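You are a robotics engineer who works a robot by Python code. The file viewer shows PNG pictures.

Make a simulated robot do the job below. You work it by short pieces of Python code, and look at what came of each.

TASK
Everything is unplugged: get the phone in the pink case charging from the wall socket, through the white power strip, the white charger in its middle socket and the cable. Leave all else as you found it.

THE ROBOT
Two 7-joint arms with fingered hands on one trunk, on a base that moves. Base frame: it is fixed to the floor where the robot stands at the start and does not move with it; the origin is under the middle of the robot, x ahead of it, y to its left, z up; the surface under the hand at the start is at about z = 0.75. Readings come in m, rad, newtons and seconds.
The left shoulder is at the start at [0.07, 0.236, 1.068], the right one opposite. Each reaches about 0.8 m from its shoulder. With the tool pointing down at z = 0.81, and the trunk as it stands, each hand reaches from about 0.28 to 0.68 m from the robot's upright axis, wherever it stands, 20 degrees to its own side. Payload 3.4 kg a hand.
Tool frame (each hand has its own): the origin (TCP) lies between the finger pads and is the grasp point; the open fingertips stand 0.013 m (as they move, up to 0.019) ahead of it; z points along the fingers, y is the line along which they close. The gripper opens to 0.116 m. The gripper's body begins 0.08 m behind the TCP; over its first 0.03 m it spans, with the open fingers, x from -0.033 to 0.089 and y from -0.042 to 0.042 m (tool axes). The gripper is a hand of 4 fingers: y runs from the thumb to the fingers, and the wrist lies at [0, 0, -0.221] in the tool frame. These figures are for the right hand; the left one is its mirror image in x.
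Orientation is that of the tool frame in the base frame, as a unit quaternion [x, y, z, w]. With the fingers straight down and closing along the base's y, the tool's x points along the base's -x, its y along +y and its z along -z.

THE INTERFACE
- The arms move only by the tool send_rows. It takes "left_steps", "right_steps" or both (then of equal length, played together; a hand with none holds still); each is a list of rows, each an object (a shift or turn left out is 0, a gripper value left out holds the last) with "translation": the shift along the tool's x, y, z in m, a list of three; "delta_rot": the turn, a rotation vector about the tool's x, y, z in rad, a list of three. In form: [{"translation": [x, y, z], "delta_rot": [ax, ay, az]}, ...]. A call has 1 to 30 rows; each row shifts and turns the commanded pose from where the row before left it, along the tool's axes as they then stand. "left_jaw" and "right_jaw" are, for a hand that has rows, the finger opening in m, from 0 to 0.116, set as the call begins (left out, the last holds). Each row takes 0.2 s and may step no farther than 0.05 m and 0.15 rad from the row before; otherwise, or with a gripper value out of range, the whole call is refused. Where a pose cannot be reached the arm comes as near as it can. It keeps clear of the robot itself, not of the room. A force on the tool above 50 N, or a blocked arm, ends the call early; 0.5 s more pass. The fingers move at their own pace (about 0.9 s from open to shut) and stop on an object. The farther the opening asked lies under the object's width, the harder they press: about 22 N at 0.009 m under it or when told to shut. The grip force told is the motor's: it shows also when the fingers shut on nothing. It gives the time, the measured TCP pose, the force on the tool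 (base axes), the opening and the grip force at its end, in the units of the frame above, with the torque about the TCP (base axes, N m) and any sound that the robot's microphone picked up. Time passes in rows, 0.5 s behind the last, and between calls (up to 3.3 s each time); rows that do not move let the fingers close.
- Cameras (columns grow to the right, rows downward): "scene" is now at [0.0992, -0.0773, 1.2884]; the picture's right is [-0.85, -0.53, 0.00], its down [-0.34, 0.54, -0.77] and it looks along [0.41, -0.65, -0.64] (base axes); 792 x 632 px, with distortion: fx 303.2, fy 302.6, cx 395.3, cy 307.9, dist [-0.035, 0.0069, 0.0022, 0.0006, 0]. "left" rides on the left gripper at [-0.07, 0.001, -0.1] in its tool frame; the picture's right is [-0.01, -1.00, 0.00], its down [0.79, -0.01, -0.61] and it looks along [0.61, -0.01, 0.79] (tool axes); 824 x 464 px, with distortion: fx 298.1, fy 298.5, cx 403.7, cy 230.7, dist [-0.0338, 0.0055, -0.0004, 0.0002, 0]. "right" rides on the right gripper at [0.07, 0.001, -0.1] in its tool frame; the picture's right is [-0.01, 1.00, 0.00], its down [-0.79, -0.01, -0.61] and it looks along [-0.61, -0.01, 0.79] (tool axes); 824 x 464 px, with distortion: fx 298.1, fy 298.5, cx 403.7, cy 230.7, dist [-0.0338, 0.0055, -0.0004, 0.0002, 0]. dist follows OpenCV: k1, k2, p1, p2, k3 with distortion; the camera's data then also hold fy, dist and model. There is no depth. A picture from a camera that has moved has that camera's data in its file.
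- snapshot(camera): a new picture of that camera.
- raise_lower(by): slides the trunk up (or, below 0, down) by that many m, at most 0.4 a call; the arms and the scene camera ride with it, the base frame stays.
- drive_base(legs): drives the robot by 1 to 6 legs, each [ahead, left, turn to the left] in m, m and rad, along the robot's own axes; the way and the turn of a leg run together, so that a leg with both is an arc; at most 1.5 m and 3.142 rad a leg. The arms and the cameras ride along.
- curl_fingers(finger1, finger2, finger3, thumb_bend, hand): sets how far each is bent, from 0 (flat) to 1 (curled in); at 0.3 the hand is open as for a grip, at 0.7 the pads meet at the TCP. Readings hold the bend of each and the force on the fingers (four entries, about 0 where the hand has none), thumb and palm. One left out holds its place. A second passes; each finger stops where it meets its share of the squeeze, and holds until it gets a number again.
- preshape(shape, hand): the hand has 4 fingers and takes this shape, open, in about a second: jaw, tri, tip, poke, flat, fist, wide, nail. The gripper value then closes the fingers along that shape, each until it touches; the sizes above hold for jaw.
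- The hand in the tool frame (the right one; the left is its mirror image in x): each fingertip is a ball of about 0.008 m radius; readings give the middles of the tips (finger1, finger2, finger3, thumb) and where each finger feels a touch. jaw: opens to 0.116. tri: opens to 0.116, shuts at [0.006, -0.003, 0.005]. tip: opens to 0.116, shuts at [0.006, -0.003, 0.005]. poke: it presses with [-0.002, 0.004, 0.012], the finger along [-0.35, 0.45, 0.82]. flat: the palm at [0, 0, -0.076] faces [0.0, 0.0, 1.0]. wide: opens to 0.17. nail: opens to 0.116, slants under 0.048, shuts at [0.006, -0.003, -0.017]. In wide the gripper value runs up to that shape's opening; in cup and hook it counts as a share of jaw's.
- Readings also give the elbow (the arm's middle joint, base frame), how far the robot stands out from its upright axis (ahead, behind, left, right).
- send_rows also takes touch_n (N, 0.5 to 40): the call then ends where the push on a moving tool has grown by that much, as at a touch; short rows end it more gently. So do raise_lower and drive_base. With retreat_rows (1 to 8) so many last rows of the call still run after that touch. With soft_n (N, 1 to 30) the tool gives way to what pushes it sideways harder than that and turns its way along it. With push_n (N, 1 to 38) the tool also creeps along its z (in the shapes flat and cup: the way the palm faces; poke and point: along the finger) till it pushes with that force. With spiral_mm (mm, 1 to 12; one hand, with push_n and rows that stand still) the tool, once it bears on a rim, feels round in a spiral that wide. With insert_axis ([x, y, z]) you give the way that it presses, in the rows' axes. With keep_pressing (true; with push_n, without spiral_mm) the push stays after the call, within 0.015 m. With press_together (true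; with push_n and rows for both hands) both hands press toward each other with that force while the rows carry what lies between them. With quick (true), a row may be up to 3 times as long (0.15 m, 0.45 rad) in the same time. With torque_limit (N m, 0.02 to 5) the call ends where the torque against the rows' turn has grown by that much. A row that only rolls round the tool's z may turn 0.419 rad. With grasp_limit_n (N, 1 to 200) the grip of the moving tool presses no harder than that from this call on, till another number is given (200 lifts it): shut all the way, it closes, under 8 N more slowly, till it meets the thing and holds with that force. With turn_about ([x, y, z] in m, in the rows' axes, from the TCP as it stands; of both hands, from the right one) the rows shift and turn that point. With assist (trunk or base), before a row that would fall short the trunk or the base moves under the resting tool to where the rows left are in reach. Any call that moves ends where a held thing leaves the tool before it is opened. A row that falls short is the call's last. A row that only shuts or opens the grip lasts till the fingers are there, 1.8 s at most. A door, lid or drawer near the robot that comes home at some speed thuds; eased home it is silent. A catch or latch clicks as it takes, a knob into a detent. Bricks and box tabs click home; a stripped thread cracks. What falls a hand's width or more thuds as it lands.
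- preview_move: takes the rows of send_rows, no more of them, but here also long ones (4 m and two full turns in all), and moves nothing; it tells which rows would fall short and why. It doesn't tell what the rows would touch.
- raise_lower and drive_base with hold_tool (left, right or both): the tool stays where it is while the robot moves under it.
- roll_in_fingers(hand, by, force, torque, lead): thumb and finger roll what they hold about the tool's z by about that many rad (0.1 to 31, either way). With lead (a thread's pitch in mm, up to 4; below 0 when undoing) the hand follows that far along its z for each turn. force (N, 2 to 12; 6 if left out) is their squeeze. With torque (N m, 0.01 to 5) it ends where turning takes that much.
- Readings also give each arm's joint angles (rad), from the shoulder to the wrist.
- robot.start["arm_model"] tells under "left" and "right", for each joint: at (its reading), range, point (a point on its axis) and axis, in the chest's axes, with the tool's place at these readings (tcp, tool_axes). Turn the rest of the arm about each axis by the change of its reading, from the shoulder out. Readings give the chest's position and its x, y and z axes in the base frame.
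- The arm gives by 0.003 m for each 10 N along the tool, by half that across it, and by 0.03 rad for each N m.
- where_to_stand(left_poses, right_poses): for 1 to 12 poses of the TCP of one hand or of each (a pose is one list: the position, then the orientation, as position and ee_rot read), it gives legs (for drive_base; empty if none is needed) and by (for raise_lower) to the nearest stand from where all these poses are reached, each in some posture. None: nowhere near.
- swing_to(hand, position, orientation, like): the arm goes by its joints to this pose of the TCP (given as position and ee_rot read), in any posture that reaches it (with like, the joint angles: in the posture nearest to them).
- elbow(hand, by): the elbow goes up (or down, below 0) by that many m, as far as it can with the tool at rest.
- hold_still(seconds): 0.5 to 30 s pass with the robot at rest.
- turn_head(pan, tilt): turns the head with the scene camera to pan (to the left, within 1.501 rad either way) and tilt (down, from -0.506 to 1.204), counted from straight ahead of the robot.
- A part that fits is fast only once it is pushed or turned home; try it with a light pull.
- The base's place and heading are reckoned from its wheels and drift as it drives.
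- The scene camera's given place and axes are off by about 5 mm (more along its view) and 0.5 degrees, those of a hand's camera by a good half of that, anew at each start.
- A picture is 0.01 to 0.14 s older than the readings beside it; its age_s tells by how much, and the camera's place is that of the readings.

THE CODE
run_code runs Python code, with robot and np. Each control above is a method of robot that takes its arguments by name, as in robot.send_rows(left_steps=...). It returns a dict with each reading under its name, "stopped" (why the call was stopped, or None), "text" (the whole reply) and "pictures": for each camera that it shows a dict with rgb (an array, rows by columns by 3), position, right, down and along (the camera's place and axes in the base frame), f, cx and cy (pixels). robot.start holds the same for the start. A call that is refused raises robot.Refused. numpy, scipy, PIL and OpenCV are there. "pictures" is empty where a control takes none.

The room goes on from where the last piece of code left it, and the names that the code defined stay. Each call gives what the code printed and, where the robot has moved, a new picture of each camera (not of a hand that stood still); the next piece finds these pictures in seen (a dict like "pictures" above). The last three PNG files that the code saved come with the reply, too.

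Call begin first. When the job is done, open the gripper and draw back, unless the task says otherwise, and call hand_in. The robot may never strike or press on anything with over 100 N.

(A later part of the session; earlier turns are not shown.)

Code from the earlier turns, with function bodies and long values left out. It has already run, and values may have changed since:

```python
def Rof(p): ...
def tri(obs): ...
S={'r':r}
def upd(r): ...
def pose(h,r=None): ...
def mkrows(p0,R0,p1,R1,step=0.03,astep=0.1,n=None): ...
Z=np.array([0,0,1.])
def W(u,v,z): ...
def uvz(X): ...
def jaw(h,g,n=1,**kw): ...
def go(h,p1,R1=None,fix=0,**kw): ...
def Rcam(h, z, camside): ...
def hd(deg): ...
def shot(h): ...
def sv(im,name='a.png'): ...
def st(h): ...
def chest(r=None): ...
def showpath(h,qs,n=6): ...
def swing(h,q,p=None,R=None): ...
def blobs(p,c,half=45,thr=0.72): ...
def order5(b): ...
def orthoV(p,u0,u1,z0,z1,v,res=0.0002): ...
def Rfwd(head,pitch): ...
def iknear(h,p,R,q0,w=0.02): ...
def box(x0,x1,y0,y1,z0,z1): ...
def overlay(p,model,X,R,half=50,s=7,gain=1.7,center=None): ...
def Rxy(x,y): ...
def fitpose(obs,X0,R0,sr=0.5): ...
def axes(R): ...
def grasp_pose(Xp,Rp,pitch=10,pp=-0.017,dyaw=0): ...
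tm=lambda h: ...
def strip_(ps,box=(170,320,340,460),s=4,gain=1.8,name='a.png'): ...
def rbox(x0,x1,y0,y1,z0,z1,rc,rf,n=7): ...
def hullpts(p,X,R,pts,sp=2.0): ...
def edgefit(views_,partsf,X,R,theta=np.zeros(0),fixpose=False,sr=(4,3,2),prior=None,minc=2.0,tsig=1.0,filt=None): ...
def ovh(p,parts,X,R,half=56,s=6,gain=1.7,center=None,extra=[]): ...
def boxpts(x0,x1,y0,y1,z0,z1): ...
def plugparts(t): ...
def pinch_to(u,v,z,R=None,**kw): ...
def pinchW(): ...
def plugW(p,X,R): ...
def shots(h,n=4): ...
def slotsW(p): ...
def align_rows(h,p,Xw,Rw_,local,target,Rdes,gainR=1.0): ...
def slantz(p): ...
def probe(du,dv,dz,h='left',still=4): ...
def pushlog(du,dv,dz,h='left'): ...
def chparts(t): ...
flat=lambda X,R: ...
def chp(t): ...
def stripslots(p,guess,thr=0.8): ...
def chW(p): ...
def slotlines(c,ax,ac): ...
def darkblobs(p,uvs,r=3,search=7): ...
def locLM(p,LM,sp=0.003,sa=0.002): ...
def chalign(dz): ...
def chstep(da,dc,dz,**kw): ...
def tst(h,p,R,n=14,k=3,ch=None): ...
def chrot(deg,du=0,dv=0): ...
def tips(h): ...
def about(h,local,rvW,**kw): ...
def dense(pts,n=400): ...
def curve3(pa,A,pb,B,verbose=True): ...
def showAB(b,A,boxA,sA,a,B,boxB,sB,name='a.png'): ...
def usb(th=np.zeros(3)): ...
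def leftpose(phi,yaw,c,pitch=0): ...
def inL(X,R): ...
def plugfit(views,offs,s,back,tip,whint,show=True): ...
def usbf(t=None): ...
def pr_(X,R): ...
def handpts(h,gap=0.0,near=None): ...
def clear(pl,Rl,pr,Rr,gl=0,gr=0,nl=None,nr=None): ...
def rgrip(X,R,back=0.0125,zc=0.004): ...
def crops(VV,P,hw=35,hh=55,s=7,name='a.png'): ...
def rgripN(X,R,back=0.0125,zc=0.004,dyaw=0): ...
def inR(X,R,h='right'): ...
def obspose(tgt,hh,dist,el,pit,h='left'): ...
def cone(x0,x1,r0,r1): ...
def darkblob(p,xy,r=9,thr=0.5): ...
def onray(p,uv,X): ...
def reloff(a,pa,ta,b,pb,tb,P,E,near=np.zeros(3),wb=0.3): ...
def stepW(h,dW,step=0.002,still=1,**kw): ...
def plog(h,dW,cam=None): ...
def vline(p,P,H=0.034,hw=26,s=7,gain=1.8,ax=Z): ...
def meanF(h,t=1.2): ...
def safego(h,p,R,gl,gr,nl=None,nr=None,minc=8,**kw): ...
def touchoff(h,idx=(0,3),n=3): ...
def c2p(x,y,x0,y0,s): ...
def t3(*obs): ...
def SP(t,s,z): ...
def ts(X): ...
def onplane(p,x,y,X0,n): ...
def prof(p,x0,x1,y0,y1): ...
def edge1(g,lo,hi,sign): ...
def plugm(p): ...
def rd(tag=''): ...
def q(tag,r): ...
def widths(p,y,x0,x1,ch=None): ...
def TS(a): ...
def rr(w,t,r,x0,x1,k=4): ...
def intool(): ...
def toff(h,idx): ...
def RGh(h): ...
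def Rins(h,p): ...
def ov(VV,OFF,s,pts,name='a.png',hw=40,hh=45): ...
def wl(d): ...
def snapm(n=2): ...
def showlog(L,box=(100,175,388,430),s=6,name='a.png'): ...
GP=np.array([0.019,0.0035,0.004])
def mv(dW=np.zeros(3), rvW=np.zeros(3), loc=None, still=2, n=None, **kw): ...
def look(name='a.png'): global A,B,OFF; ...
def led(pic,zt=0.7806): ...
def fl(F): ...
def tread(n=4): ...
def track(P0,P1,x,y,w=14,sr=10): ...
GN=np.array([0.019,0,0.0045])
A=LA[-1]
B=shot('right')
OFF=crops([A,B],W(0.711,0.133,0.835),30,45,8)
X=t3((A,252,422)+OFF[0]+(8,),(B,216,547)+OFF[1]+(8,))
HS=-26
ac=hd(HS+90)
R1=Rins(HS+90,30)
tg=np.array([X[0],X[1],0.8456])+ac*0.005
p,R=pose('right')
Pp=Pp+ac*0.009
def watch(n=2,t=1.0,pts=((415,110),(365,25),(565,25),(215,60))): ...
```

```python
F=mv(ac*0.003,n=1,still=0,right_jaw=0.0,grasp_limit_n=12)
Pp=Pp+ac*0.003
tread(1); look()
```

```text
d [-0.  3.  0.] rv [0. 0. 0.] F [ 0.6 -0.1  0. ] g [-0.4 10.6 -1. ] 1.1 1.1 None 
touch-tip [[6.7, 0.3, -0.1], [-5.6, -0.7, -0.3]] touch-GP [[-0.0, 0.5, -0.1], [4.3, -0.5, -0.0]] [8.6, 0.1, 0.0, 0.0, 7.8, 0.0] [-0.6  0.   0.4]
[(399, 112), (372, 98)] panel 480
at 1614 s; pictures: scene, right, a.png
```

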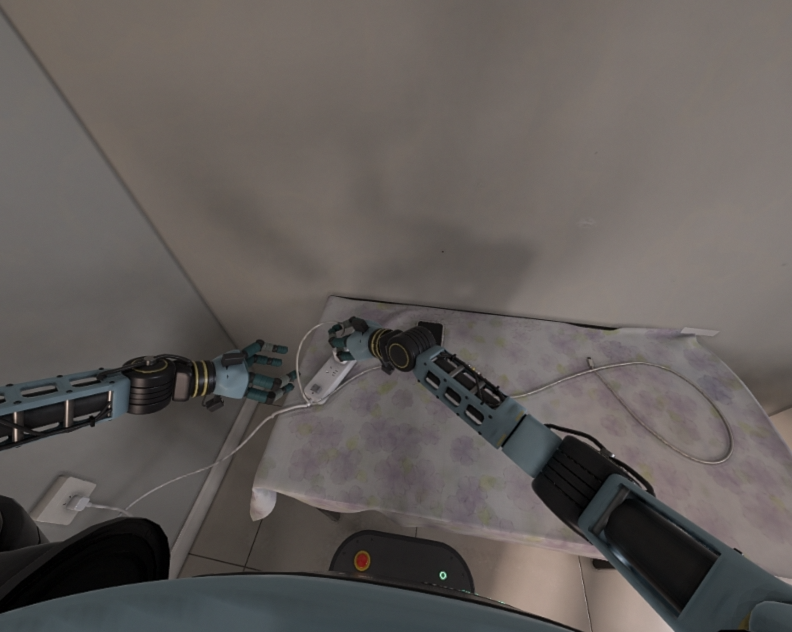

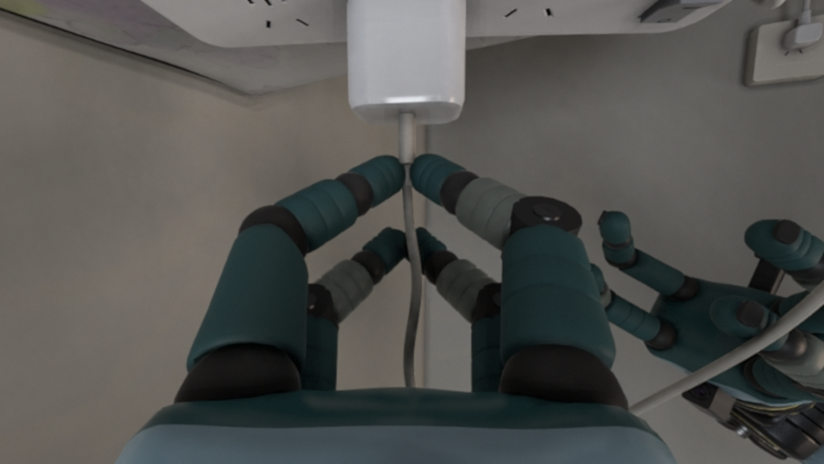

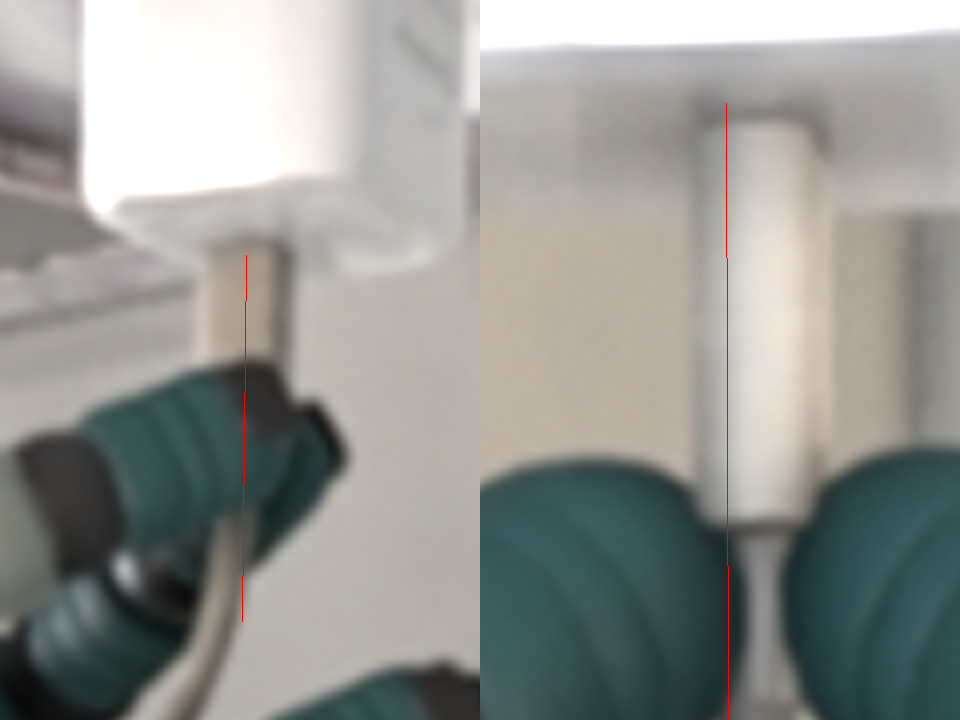

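```python
r=jaw('right',0.0,1,grasp_limit_n=200)
LOG=[shot('right')]
F=mv(-Z*0.012-ac*0.0003,n=2,still=0); LOG.append(shot('right')); tot=0.012
if F[2]>14 and abs(F[1])<6:
    d=min(0.006,max(0.0,(26-F[2])/1.6*0.001)); F=mv(-Z*d,n=1,still=0); tot+=d; LOG.append(shot('right'))
F=mv(Z*(tot-0.001),n=2,still=0); LOG.append(shot('right'))
r=upd(robot.send_rows(right_steps=[{}],right_jaw=0.014))
LA=watch(2,0.8,pts=((408,100),(375,25),(565,25),(215,60))); look(); showlog(LOG,box=(90,200,383,425),s=5,name='b.png')
```

```text
d [  0.   -0.3 -12. ] rv [0. 0. 0.] F [-2.4 -0.2 20.4] g [-2.3 11.8 -5. ] 25.9 24.2 None 
d [ 0.   0.  -3.5] rv [0. 0. 0.] F [-2.3 -0.9 25.9] g [-1.2 12.2 -4.6] 26.9 26.6 None 
d [ 0.   0.  14.5] rv [0. 0. 0.] F [ 0.6  0.5 -0.2] g [-1.3 12.5 -3.8] 21.8 21.2 None 
None [[1.7, -0.2], [1.2, -0.2], [0.0, 0.0], [-0.2, 0.0]]
None [[4.2, -0.5], [2.8, -0.5], [-0.2, 0.2], [0.2, 0.2]]
[(399, 112), (378, 100)] panel 480
at 1622 s; pictures: scene, right, a.png, b.png
```

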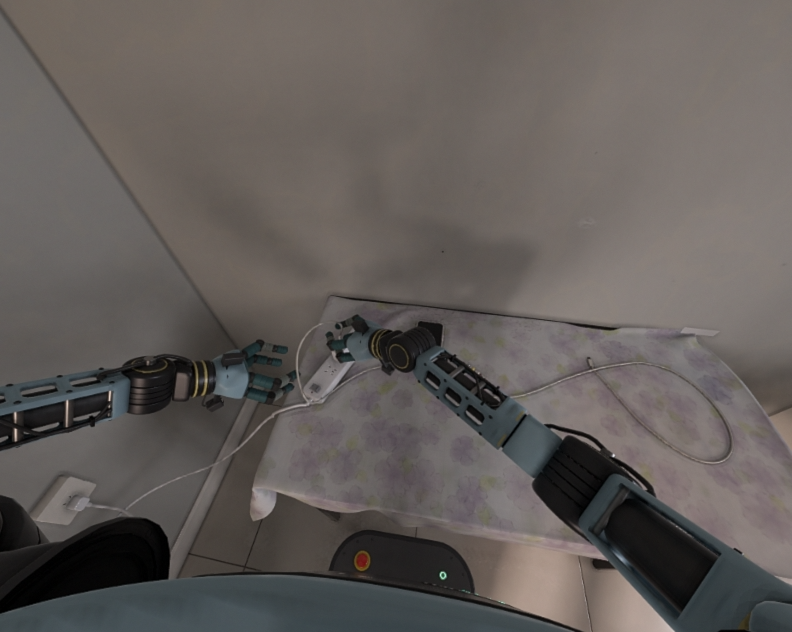

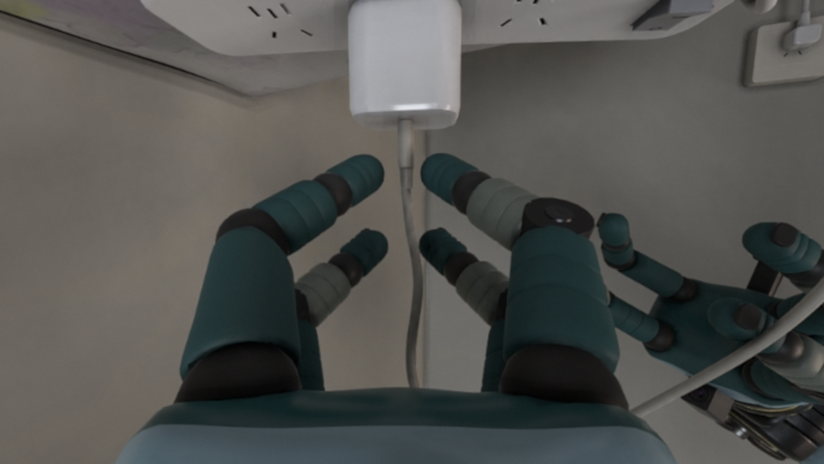

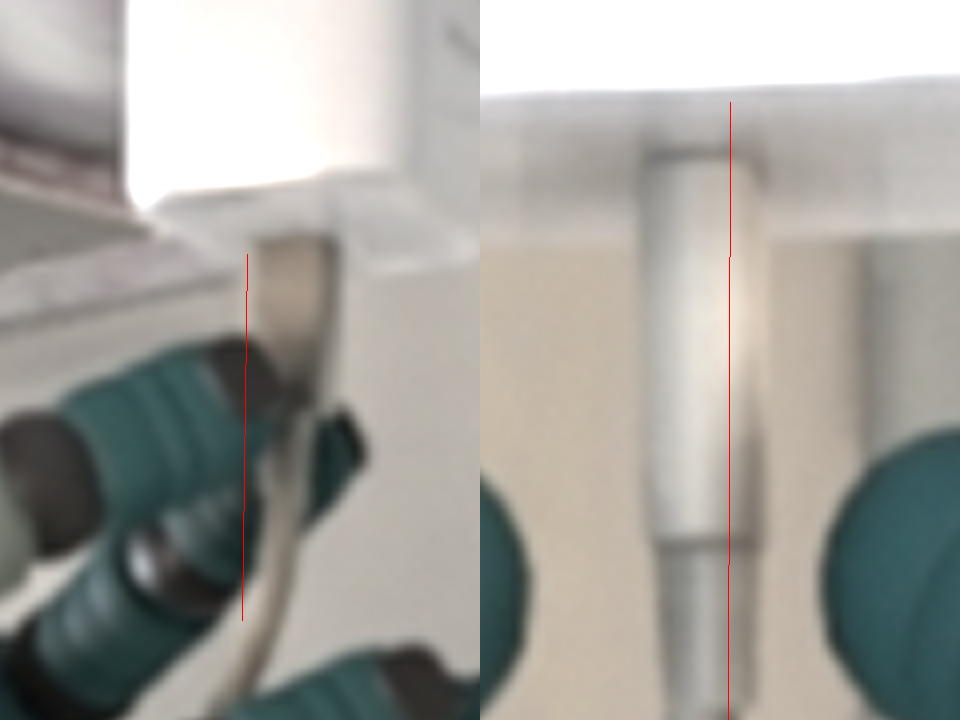

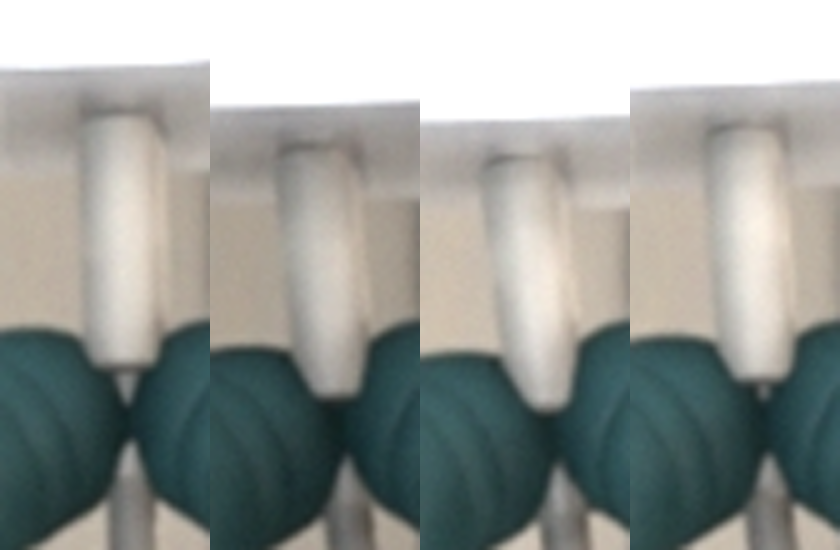

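```python
X=t3((A,297,240)+OFF[0]+(8,),(B,223,157)+OFF[1]+(8,))
HS=-21.5; ax=hd(HS); ac=hd(HS+90)
R1=Rins(HS+90,30); tg=np.array([X[0],X[1],0.806])+ac*0.010
p,R=pose('right'); p1=tg-R1.apply(GN)
rows=[{}]*2+mkrows(p,R,p1,R1,n=4)
r=upd(robot.send_rows(right_steps=rows,right_jaw=0.07))
r=jaw('right',0.02,2,grasp_limit_n=200); st('right')
p,R=pose('right'); G0=p+R.apply(GP)
F=mv(Z*0.007,n=2,still=2)
A=shot('left'); sv(np.clip(A['rgb']*1.3,0,255).astype(np.uint8),'a.png'); st('right')
```

```text
[722.  150.2 823.4] [[np.float64(0.4), np.float64(1.4)], [np.float64(1.0), np.float64(-3.2)]]
right uvz=[727.4 162.8 824.7] F=[ 0.1  0.  -0. ] T=[-0.02  0.01 -0.02] gap=0.0302 gf=21.9 ff=[23.9, 0.0, 0.0, 0.1, 24.0, 0.1] stop=None
     right_touch : [[0.0186, 0.0225, 0.0046], None, None, [0.0191, -0.02, 0.004]]
     stops so far : 1, the hardest at 53 N
d [0. 0. 7.] rv [0. 0. 0.] F [-0.5  0.  -3.4] g [-0.5  0.3  8.5] 24.5 24.3 None 
right uvz=[727.  163.3 833.2] F=[-0.5  0.2 -3.4] T=[ 0.03 -0.11 -0.03] gap=0.0302 gf=21.7 ff=[24.5, 0.0, 0.1, 0.0, 24.3, 0.0] stop=None
     right_touch : [[0.0178, 0.0237, 0.0052], None, None, [0.0192, -0.0199, 0.0034]]
     stops so far : 1, the hardest at 53 N
at 1627 s; pictures: scene, right, a.png
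```

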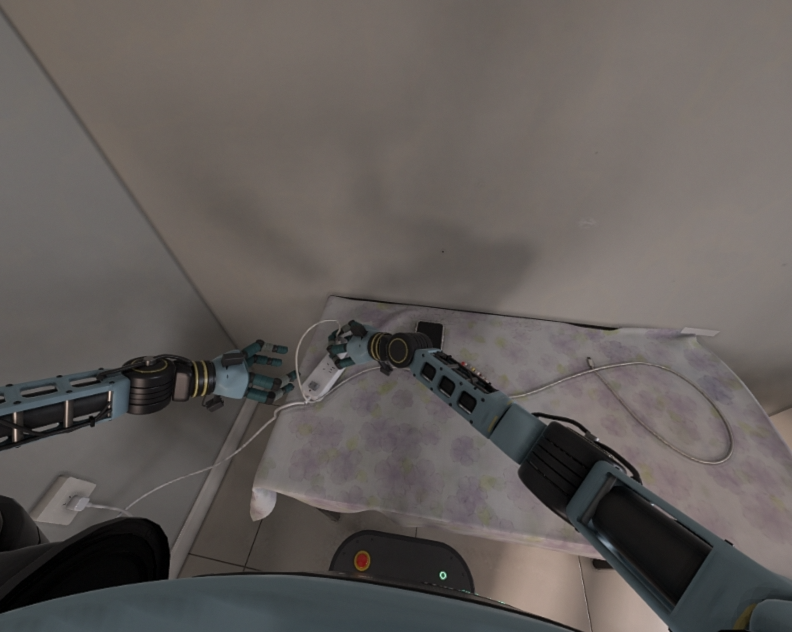

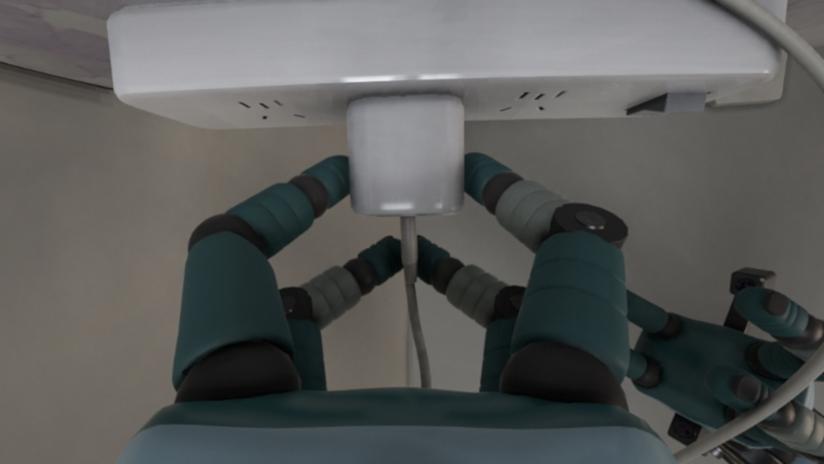

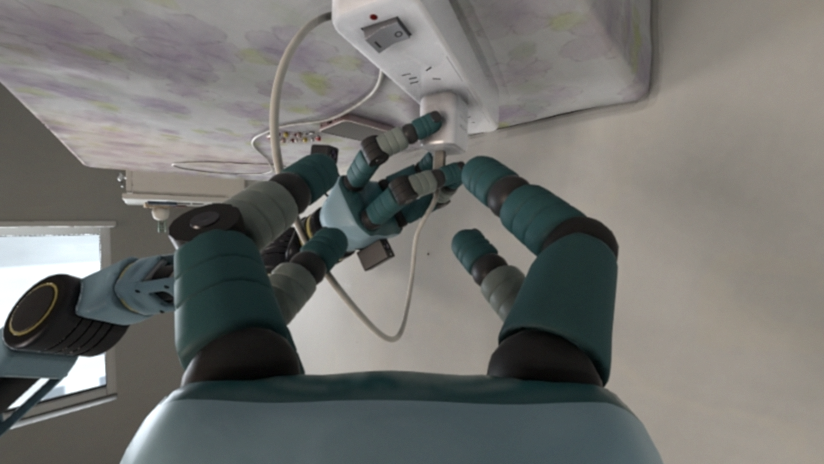

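```python
p,R=pose('right'); Gc=p+R.apply(GN)
HT=6.0; portT=W(0.719,0.112,0)
dW=np.array([portT[0]-Gc[0],portT[1]-Gc[1],0]); dh=HT-HS
print(uvz(dW),dh)
F=mv(dW*0.5-Z*0.003,rvW=Z*np.radians(dh*0.5),loc=GN,n=8,still=0)
F=mv(dW*0.5,rvW=Z*np.radians(dh*0.5),loc=GN,n=8,still=2); print(np.round(uvz(S['r']['right_torque']),2))
HS=HT; ax=hd(HS); ac=hd(HS+90)
F=mv(-ac*0.014,loc=GN,n=5,still=2); print(np.round(uvz(S['r']['right_torque']),2))
F=mv(ac*0.014,loc=GN,n=4,still=2); print(np.round(uvz(S['r']['right_torque']),2))
A=shot('left'); sv(np.clip(A['rgb']*1.3,0,255).astype(np.uint8),'b.png'); st('right')
```

```text
[-0.0059 -0.0461  0.    ] 27.5
d [  5.7 -22.5  -3. ] rv [ 0.   0.  13.8] F [-1.2  1.4 -3.3] g [  6.7 -23.3   6.3] 24.2 24.0 None 
d [  5.7 -22.5   0. ] rv [ 0.   0.  13.8] F [-0.7  1.5 -2.9] g [  7.7 -37.1   7.9] 23.8 23.6 None 
[ 0.1  -0.09 -0.2 ]
d [  0. -14.  -0.] rv [0. 0. 0.] F [-0.3  1.4 -3.2] g [-11.4 -49.    8.3] 22.3 22.1 None 
[ 0.08 -0.02 -0.18]
d [-0. 14.  0.] rv [0. 0. 0.] F [ 0.   0.7 -2.9] g [-11.7 -37.3   8.8] 22.2 22.0 None 
[-0.   -0.06 -0.07]
right uvz=[717.9 126.4 833.4] F=[-0.   0.7 -2.9] T=[-0.   -0.06 -0.07] gap=0.029 gf=22.3 ff=[22.2, 0.0, 0.0, 0.0, 22.0, 0.0] stop=None
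     right_touch : [[0.0173, 0.0233, 0.0048], None, None, [0.0193, -0.0198, 0.0044]]
     stops so far : 1, the hardest at 53 N
at 1635 s; pictures: scene, right, b.png
```

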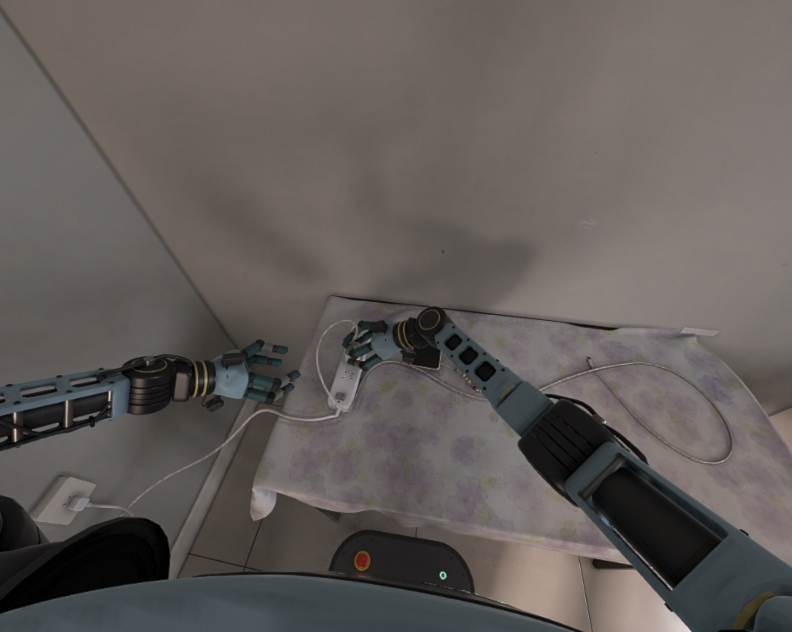

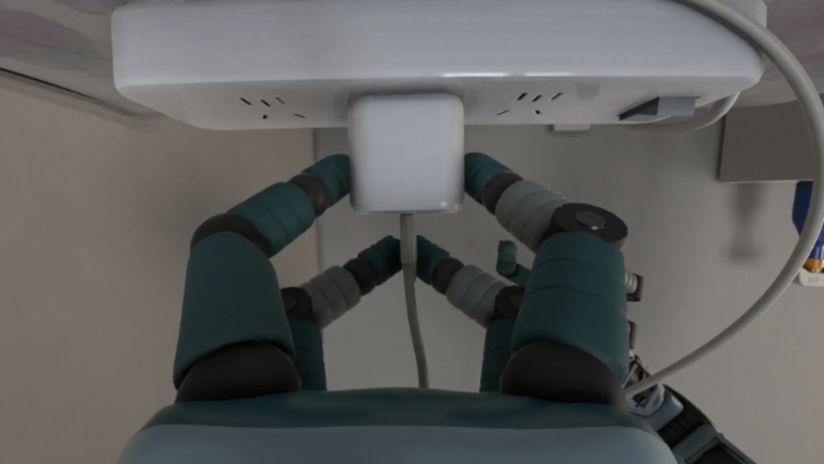

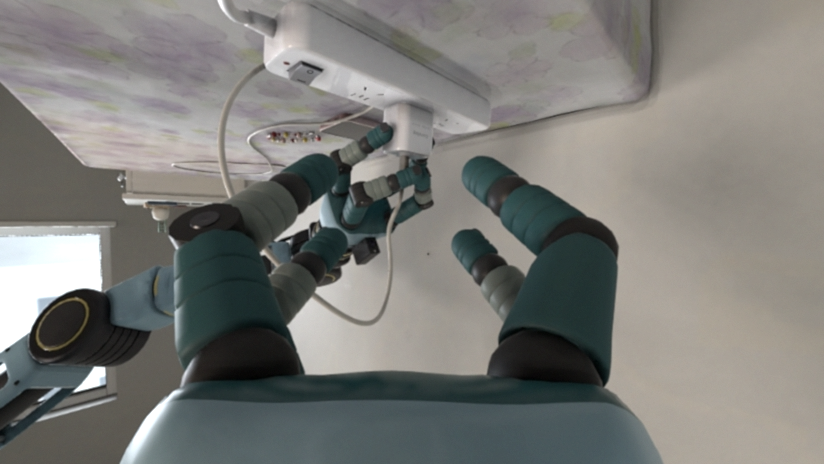

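```python
F=mv(-Z*0.008,loc=GN,n=3,still=2)
for i in range(5):
    if F[2]>-0.5: break
    F=mv(-Z*0.0015,loc=GN,n=1,still=1)
r=jaw('right',0.07,1)
LA=watch(3,1.0,pts=((425,108),(366,86),(305,62),(565,25)))
sv(np.clip(LA[-1]['rgb']*1.3,0,255).astype(np.uint8),'b.png'); print(S['r']['right_joint angles'])
```

```text
d [ 0.  0. -8.] rv [0. 0. 0.] F [ 0.8  0.3 -2.5] g [-11.9 -36.2   7.3] 22.2 22.1 None 
d [ 0.   0.  -1.5] rv [0. 0. 0.] F [-0.6  0.3 -3.5] g [-12.4 -36.3   6. ] 22.2 22.3 None 
d [ 0.   0.  -1.5] rv [0. 0. 0.] F [-1.1  0.7 -3.4] g [-13.3 -37.7   4.4] 22.9 22.8 None 
d [ 0.   0.  -1.5] rv [0. 0. 0.] F [ 1.   0.8 -2.7] g [-13.3 -36.7   3.3] 22.8 22.9 None 
d [ 0.   0.  -1.5] rv [0. 0. 0.] F [ 0.3  1.2 -1. ] g [-14.7 -37.4   0.9] 22.7 22.9 None 
d [ 0.   0.  -1.5] rv [0. 0. 0.] F [-0.7  1.  -1.1] g [-14.7 -37.5   0.8] 22.9 23.0 None 
None [[1.3, -0.3], [0.5, -0.3], [0.7, -0.3], [-0.2, 0.0]]
None [[2.2, -0.5], [1.2, -0.7], [1.3, -0.7], [0.0, 0.2]]
None [[3.2, -1.0], [2.3, -1.0], [2.0, -1.2], [0.0, 0.0]]
[0.754, -0.12, -0.901, 0.691, 1.588, -0.866, -3.002]
at 1647 s; pictures: scene, right, b.png
```

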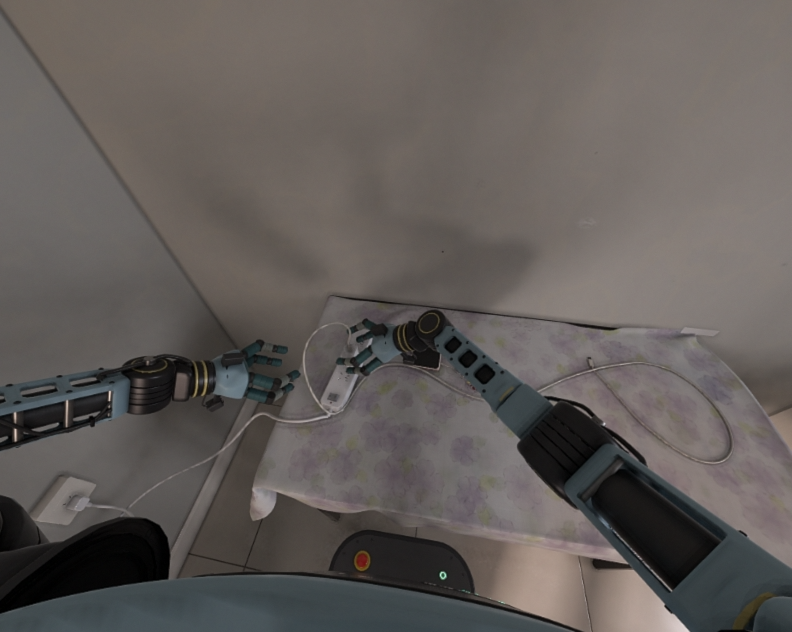

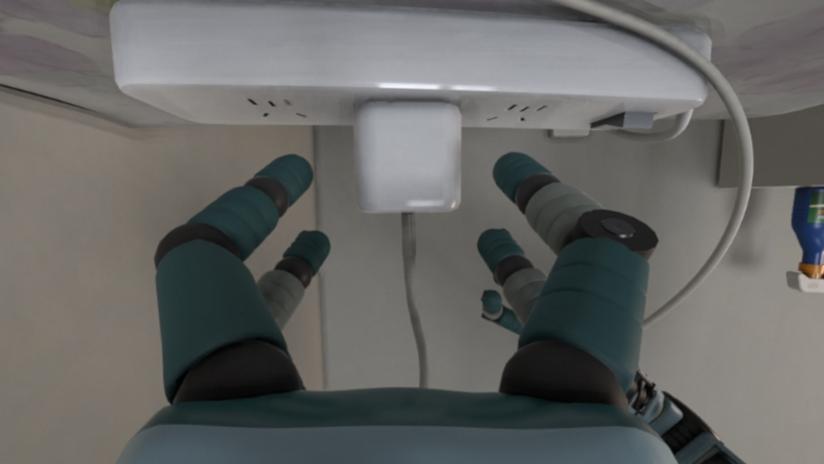

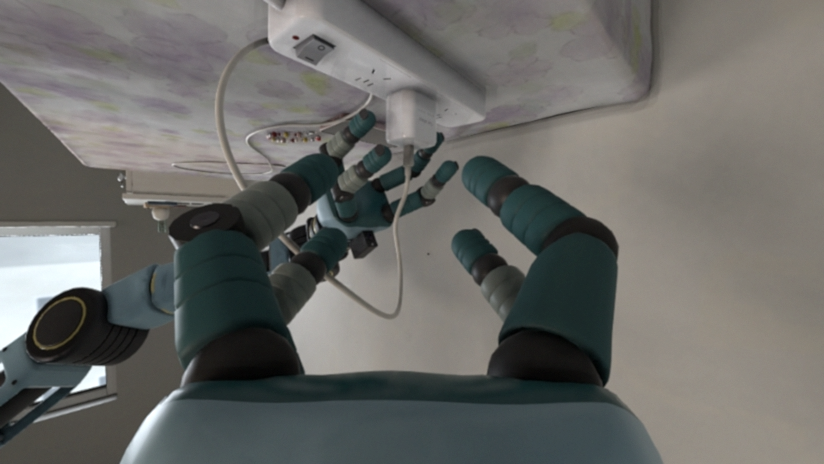

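```python
A=LA[-1]; B=shot('right')
C1,e=tri([(A,402,199),(B,412,310)]); print(uvz(C1),e)
X,e=tri([(A,408,166),(B,409,259)]); print(uvz(X),e)
HS=-3; ax=hd(HS); ac=hd(HS+90)
R1=Rins(80,30); p,R=pose('right')
tg=np.array([X[0],X[1],0.875])-ac*0.028
p1=tg-R1.apply(GN)
rows=mkrows(p,R,p-ac*0.03+Z*0.025,R,n=2); r=upd(robot.send_rows(right_steps=rows))
r=go('right',p1,R1,step=0.025,astep=0.12,jaw=0.0,grasp_limit_n=10)
PT=((425,108),(368,84),(308,60))
LA=watch(1,1.0,pts=PT)
p,R=pose('right'); G0=p+R.apply(GP)
F=mv(ac*0.028,n=2,still=0)
LA=watch(2,1.0,pts=PT)
sv(np.clip(LA[-1]['rgb']*1.3,0,255).astype(np.uint8),'b.png')
```

```text
[0.7106 0.1213 0.8684] [array([ 1.8, -3.5]), array([2.7, 8.6])]
[0.7128 0.1239 0.8425] [array([-0.1,  1.2]), array([ 0.1, -2.6])]
right at [0.7138 0.1004 0.8935] err mm [ 1.5 -1.1 -0.2] ang [-0.003 -0.005  0.002] F [-0.1, -0.6, -0.2] stop None
None [[1.8, -0.3], [0.7, -0.3], [1.0, -0.2]]
d [ 0. 28.  0.] rv [0. 0. 0.] F [ 0.5 -0.7 -0.2] g [ 1.5 26.2  1.1] 0.1 0.0 None 
None [[-6.5, 1.2], [-1.3, 3.5], [-1.7, 1.5]]
None [[-10.0, 3.2], [-2.5, 5.5], [-1.7, 1.3]]
at 1655 s; pictures: scene, right, b.png
```

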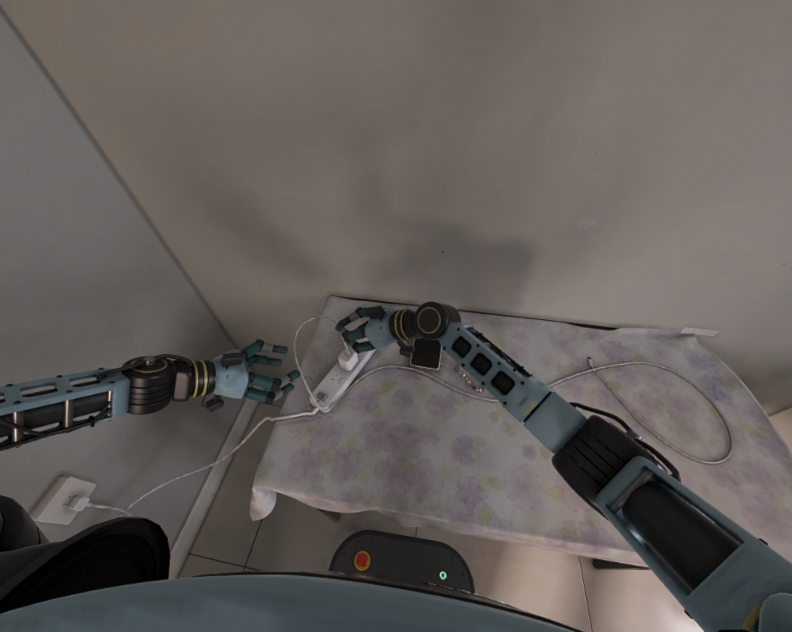

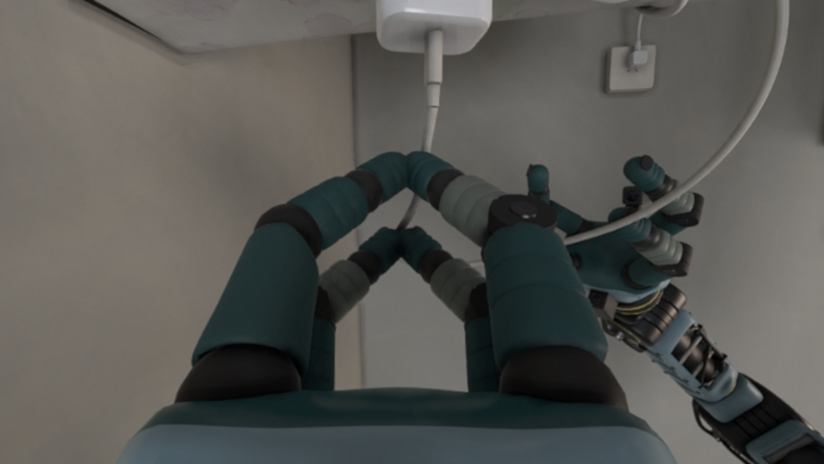

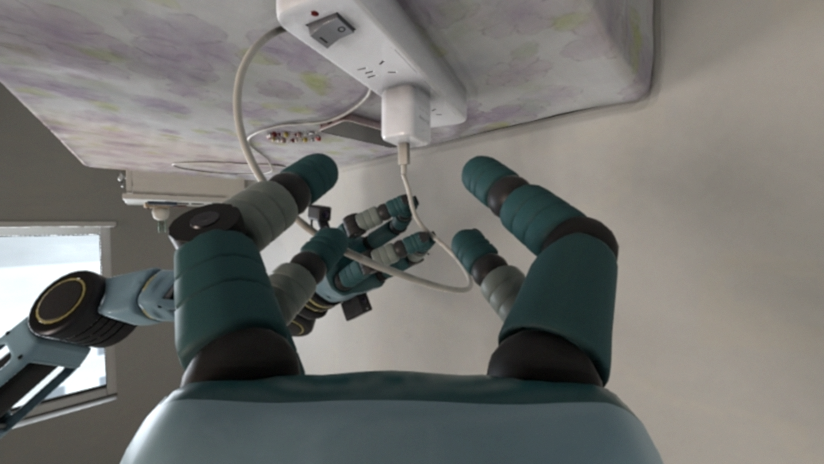

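```python
F=mv(-ac*0.04,n=1,still=0)
def watch(n=2,t=1.0,pts=None):
    LA=[shot('left')]
    if pts is None: pts=autop(LA[0])
    for i in range(n):
        r=upd(robot.hold_still(seconds=t)); LA.append(shot('left'))
        print(r.get('heard'),[track(LA[0],LA[-1],x,y) for x,y in pts])
    return LA
PT=((405,140),(375,72),(332,30))
LA=watch(3,1.0,pts=PT)
sv(np.clip(LA[-1]['rgb']*1.3,0,255).astype(np.uint8),'b.png')
```

```text
d [ -0. -40.  -0.] rv [0. 0. 0.] F [ 0.5 -0.2 -0.5] g [  1.9 -13.    1. ] 0.1 0.0 None 
None [[4.3, -0.7], [5.2, -2.0], [6.2, -3.7]]
None [[6.3, -0.7], [8.0, -3.3], [9.3, -6.0]]
None [[8.8, -1.8], [9.2, -4.2], [10.0, -7.2]]
at 1665 s; pictures: scene, right, b.png
```

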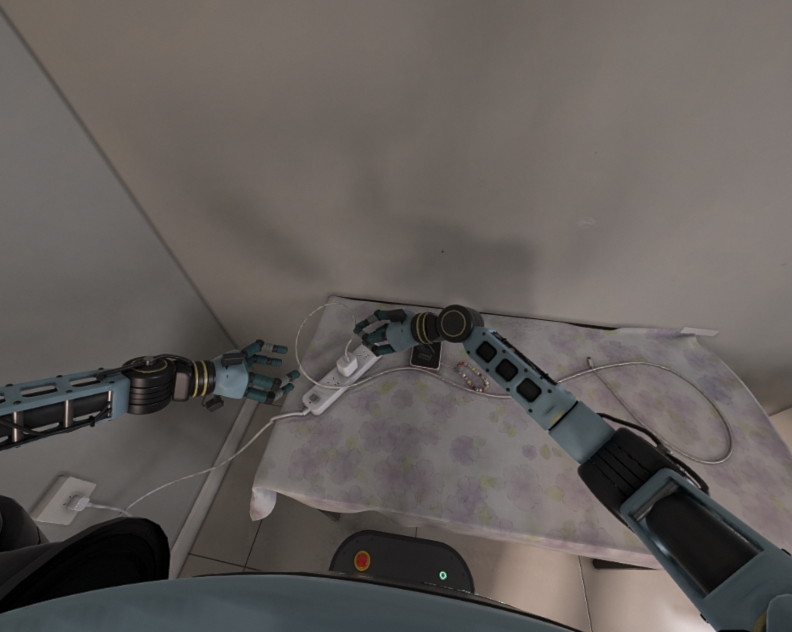

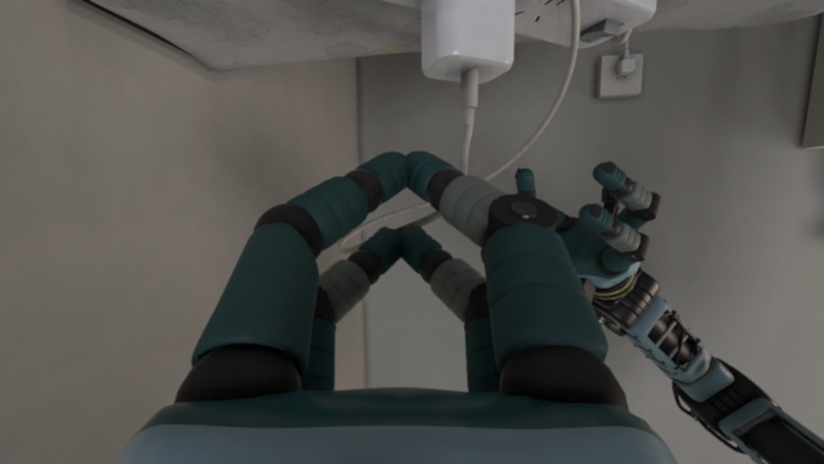

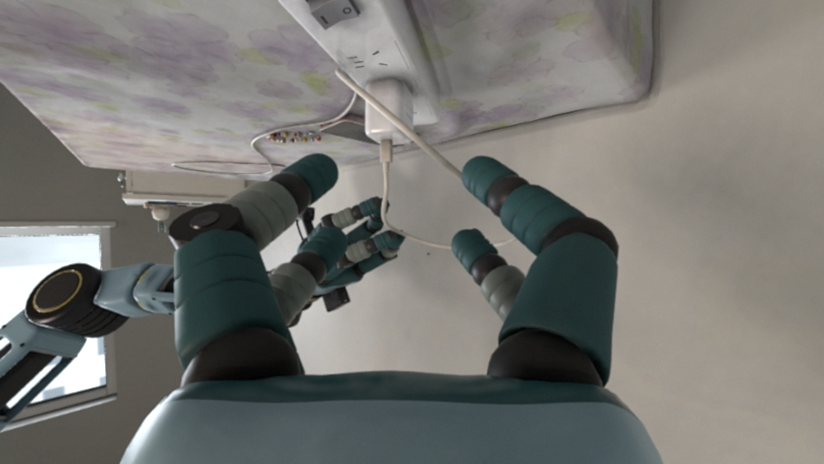

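```python
r=upd(robot.send_rows(right_steps=[{}],right_jaw=0.04))
F=mv(-hd(80)*0.05+Z*0.01,n=2,still=0)
PT=((388,128),(368,55),(335,16),(565,25))
LA=watch(3,1.0,pts=PT)
sv(np.clip(LA[-1]['rgb']*1.3,0,255).astype(np.uint8),'b.png')
```

```text
d [ -6.1 -49.6  10. ] rv [0. 0. 0.] F [ 0.6  0.8 -0.6] g [ -5.6 -60.6  10.4] 0.0 0.0 None 
None [[1.2, -0.3], [0.5, -0.3], [0.7, -0.5], [0.7, -0.3]]
None [[2.0, -0.3], [0.5, -0.3], [0.5, -0.5], [0.8, -0.3]]
None [[2.3, -0.5], [0.5, -0.3], [0.3, -0.5], [0.8, -0.3]]
at 1672 s; pictures: scene, right, b.png
```

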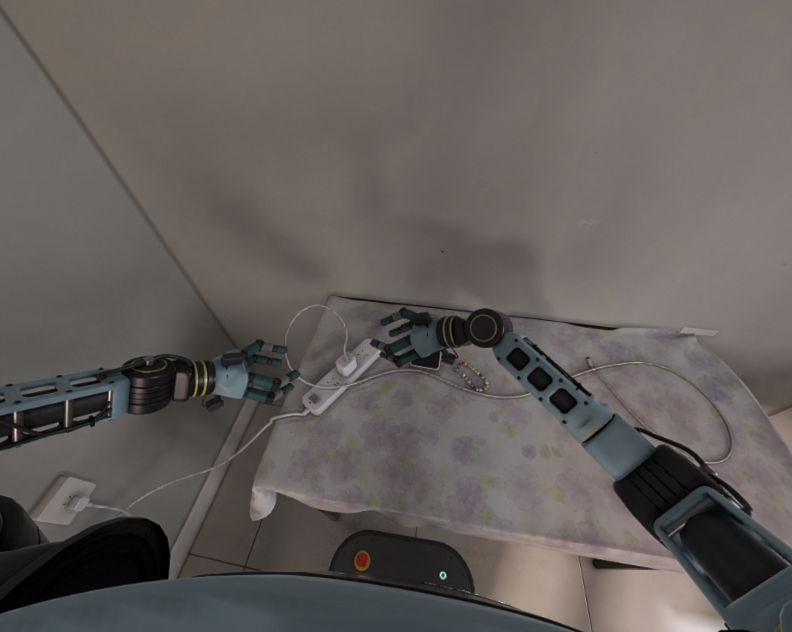

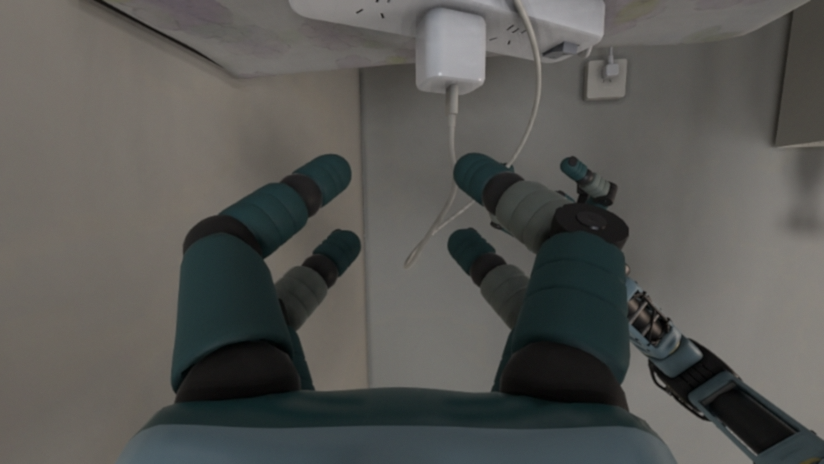

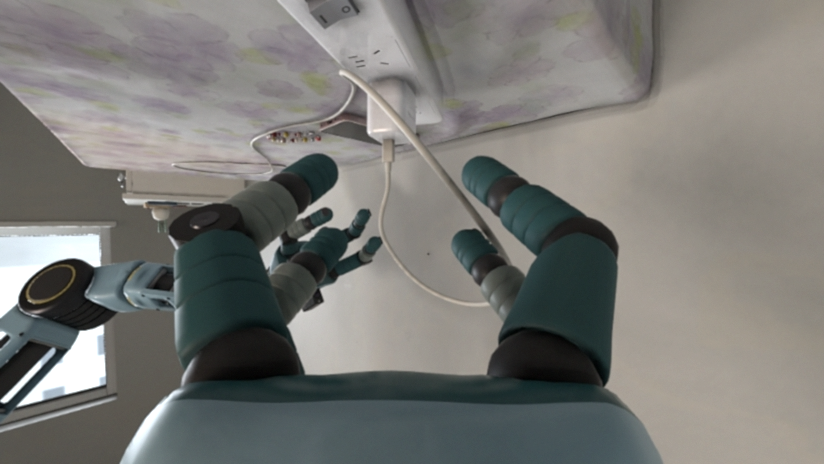

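```python
p,R=pose('left')
r=upd(robot.send_rows(left_steps=mkrows(p,R,p-hd(-48)*0.055+Z*0.01,R,n=3)))
def watch2(n,t,ptsR,ptsL=()):
    LB=[shot('right')]; LA=[shot('left')] if ptsL else []
    for i in range(n):
        r=upd(robot.hold_still(seconds=t)); LB.append(shot('right'))
        if ptsL: LA.append(shot('left'))
        print(r.get('heard'),'R',[track(LB[0],LB[-1],x,y) for x,y in ptsR],'L',[track(LA[0],LA[-1],x,y) for x,y in ptsL])
    return LA,LB
LA,LB=watch2(4,1.5,((372,15),(452,90),(562,48),(606,80)),((392,110),(370,62),(350,38),(565,40)))
```

```text
None R [[0.0, -1.0], [-0.2, -0.7], [0.0, -0.5], [0.0, -0.2]] L [[0.8, -0.5], [0.7, -0.7], [0.8, -0.5], [0.8, -0.3]]
None R [[0.0, -0.8], [0.0, -0.7], [0.0, -0.5], [0.0, -0.2]] L [[0.8, -0.5], [0.8, -0.7], [0.8, -0.5], [1.0, -0.3]]
None R [[0.0, -0.8], [0.0, -0.7], [0.0, -0.5], [0.0, -0.2]] L [[0.8, -0.5], [0.7, -0.7], [0.8, -0.5], [1.0, -0.3]]
None R [[0.0, -1.0], [0.0, -0.7], [0.0, -0.5], [0.0, -0.2]] L [[0.8, -0.5], [0.8, -0.7], [0.8, -0.5], [1.0, -0.3]]
at 1679 s; pictures: scene, left
```

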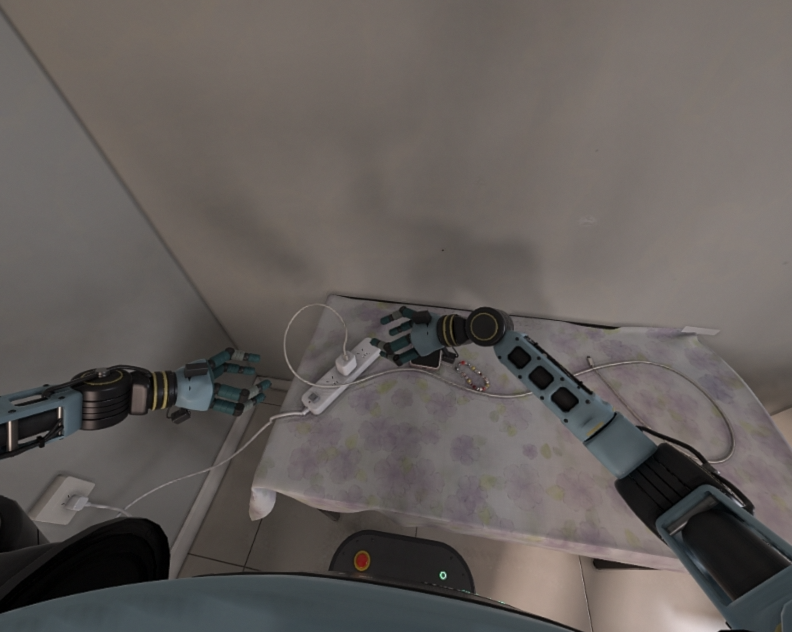

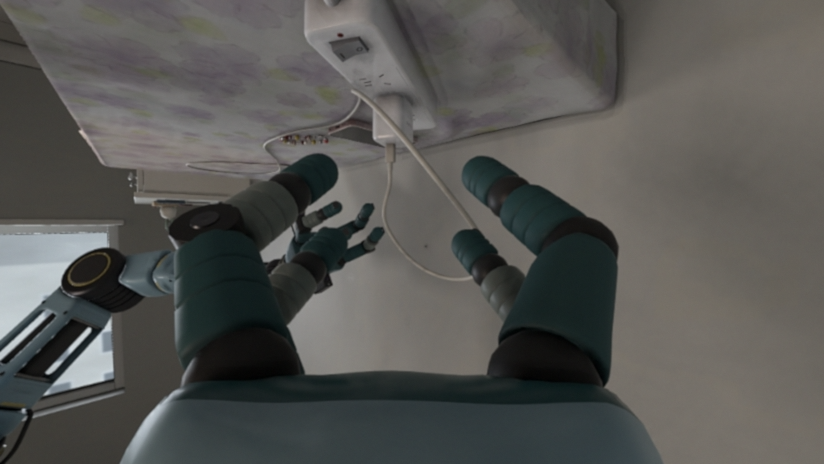

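```python
c0,Rc0=chest(); print(uvz(c0))
def CH(u,v,z): return (W(u,v,z),Rc0)
def RV(h,camh): return Rcam(h,-Z,hd(camh))
for ch in [CH(0.205,-0.14,1.15),CH(0.25,-0.14,1.22)]:
    print('chest',uvz(ch[0]))
    print('left phone pick'); tst('left',W(0.805,-0.051,0.762),RV('left',0),ch=ch)
    print('left phone work'); tst('left',W(0.62,-0.10,0.85),RV('left',90),ch=ch)
    print('right c2 pick'); tst('right',W(0.795,-0.474,0.755),RV('right',180),ch=ch)
    print('right cross a'); tst('right',W(0.79,-0.476,0.765),RV('right',-70),ch=ch)
    print('right nail work'); tst('right',W(0.62,-0.21,0.835),RV('right',-90),ch=ch)
    print('right flatQ'); tst('right',W(0.62,-0.22,0.845),Rcam('right',hd(30),hd(120)),ch=ch)
```

```text
[ 0.2059 -0.0496  1.218 ]
chest [ 0.205 -0.14   1.15 ]
left phone pick
    [(0.34, [1.3, -0.1, -1.7, 0.4, -1.5, 1.3, -1.1], [0.53, 0.05, 1.07]), (0.34, [1.2, -0.1, -1.4, 0.4, -1.9, 1.3, -1.1], [0.53, 0.05, 1.06]), (0.33, [1.2, -0.1, -1.3, 0.4, -2.0, 1.3, -1.1], [0.53, 0.05, 1.06])]
left phone work
    [(0.55, [1.4, 0.4, -1.7, 1.8, -1.7, 1.5, 1.4], [0.53, 0.19, 1.11]), (0.15, [0.9, 0.4, -1.1, 1.8, -2.1, 1.9, 1.2], [0.49, 0.17, 1.0]), (0.09, [0.9, 0.3, -1.0, 1.8, 0.9, -1.9, -2.0], [0.48, 0.16, 0.99])]
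right c2 pick
    [(0.51, [0.9, 0.4, -0.7, 0.7, 0.8, -1.5, -1.5], [0.49, -0.47, 1.02]), (0.48, [0.9, 0.4, -0.5, 0.7, 0.6, -1.5, -1.5], [0.49, -0.47, 1.01]), (0.36, [0.9, 0.4, -0.5, 0.7, -2.5, 1.5, 1.6], [0.49, -0.46, 1.01])]
right cross a
    [(0.76, [1.3, 0.6, -1.6, 0.8, -1.6, 1.3, -0.1], [0.5, -0.51, 1.08]), (0.71, [1.4, 0.6, -1.9, 0.8, -1.4, 1.2, -0.1], [0.51, -0.51, 1.1]), (0.59, [1.1, 0.6, -1.1, 0.8, -2.0, 1.4, -0.2], [0.49, -0.5, 1.05])]
right nail work
    [(0.6, [1.4, 0.6, -1.7, 1.8, -1.7, 1.4, 1.3], [0.52, -0.49, 1.11]), (0.16, [0.8, 0.4, -1.1, 1.8, 1.0, -1.8, -2.0], [0.47, -0.47, 0.99]), (0.15, [0.8, 0.4, -1.0, 1.8, -2.2, 1.9, 1.1], [0.47, -0.47, 0.99])]
right flatQ
    [(0.45, [-0.6, 0.2, -0.2, 2.1, -1.1, 0.3, 1.1], [0.14, -0.41, 0.91]), (0.45, [-0.6, 0.1, -0.2, 2.1, -1.2, 0.3, 1.2], [0.14, -0.39, 0.91]), (0.45, [0.6, 1.0, -1.7, 2.1, -1.4, -1.0, 2.1], [0.37, -0.59, 1.0])]
chest [ 0.25 -0.14  1.22]
left phone pick
    [(0.5, [1.1, 0.1, -1.6, 0.7, -1.8, 1.2, -0.9], [0.57, 0.1, 1.1]), (0.49, [1.2, 0.1, -1.8, 0.7, -1.6, 1.1, -0.9], [0.57, 0.1, 1.11]), (0.49, [1.0, 0.1, -1.3, 0.7, -2.1, 1.3, -1.0], [0.56, 0.09, 1.08])]
left phone work
    [(0.23, [0.7, 0.4, -1.2, 1.9, -2.3, 1.8, 1.2], [0.5, 0.18, 1.03]), (0.21, [0.7, 0.4, -1.1, 1.9, 0.8, -1.8, -1.9], [0.5, 0.17, 1.02]), (0.0, [2.1, -0.1, -2.6, 1.9, -1.1, 0.5, 1.4], [0.57, 0.06, 1.33])]
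right c2 pick
    [(0.6, [0.7, 0.5, -0.6, 0.9, 0.7, -1.4, -1.5], [0.5, -0.49, 1.05]), (0.59, [0.7, 0.5, -0.6, 0.9, 0.7, -1.4, -1.5], [0.5, -0.49, 1.05]), (0.41, [0.7, 0.5, -0.6, 0.9, -2.4, 1.4, 1.7], [0.5, -0.48, 1.04])]
right cross a
    [(0.87, [1.2, 0.7, -1.7, 1.0, -1.6, 1.1, -0.0], [0.53, -0.53, 1.13]), (0.73, [0.9, 0.7, -1.1, 1.0, -2.0, 1.3, -0.1], [0.51, -0.52, 1.08]), (0.65, [1.3, 0.7, -1.9, 1.0, -1.5, 1.0, -0.0], [0.54, -0.53, 1.15])]
right nail work
    [(0.54, [1.1, 0.6, -1.6, 1.9, -2.1, 1.5, 1.4], [0.53, -0.5, 1.1]), (0.29, [0.7, 0.5, -1.1, 1.9, 0.8, -1.7, -2.0], [0.49, -0.48, 1.03]), (0.27, [0.7, 0.5, -1.1, 1.9, -2.3, 1.7, 1.2], [0.48, -0.48, 1.03])]
right flatQ
    [(0.66, [0.5, 0.9, -1.8, 1.8, -1.6, -1.1, 2.3], [0.4, -0.56, 1.04]), (0.6, [-0.2, 0.8, -0.9, 1.9, -2.0, -0.7, 2.4], [0.29, -0.55, 1.01]), (0.48, [-0.4, 0.7, -0.8, 1.9, -2.2, -0.6, 2.5], [0.26, -0.53, 1.0])]
at 1679 s; pictures: none, as the robot has not moved
```

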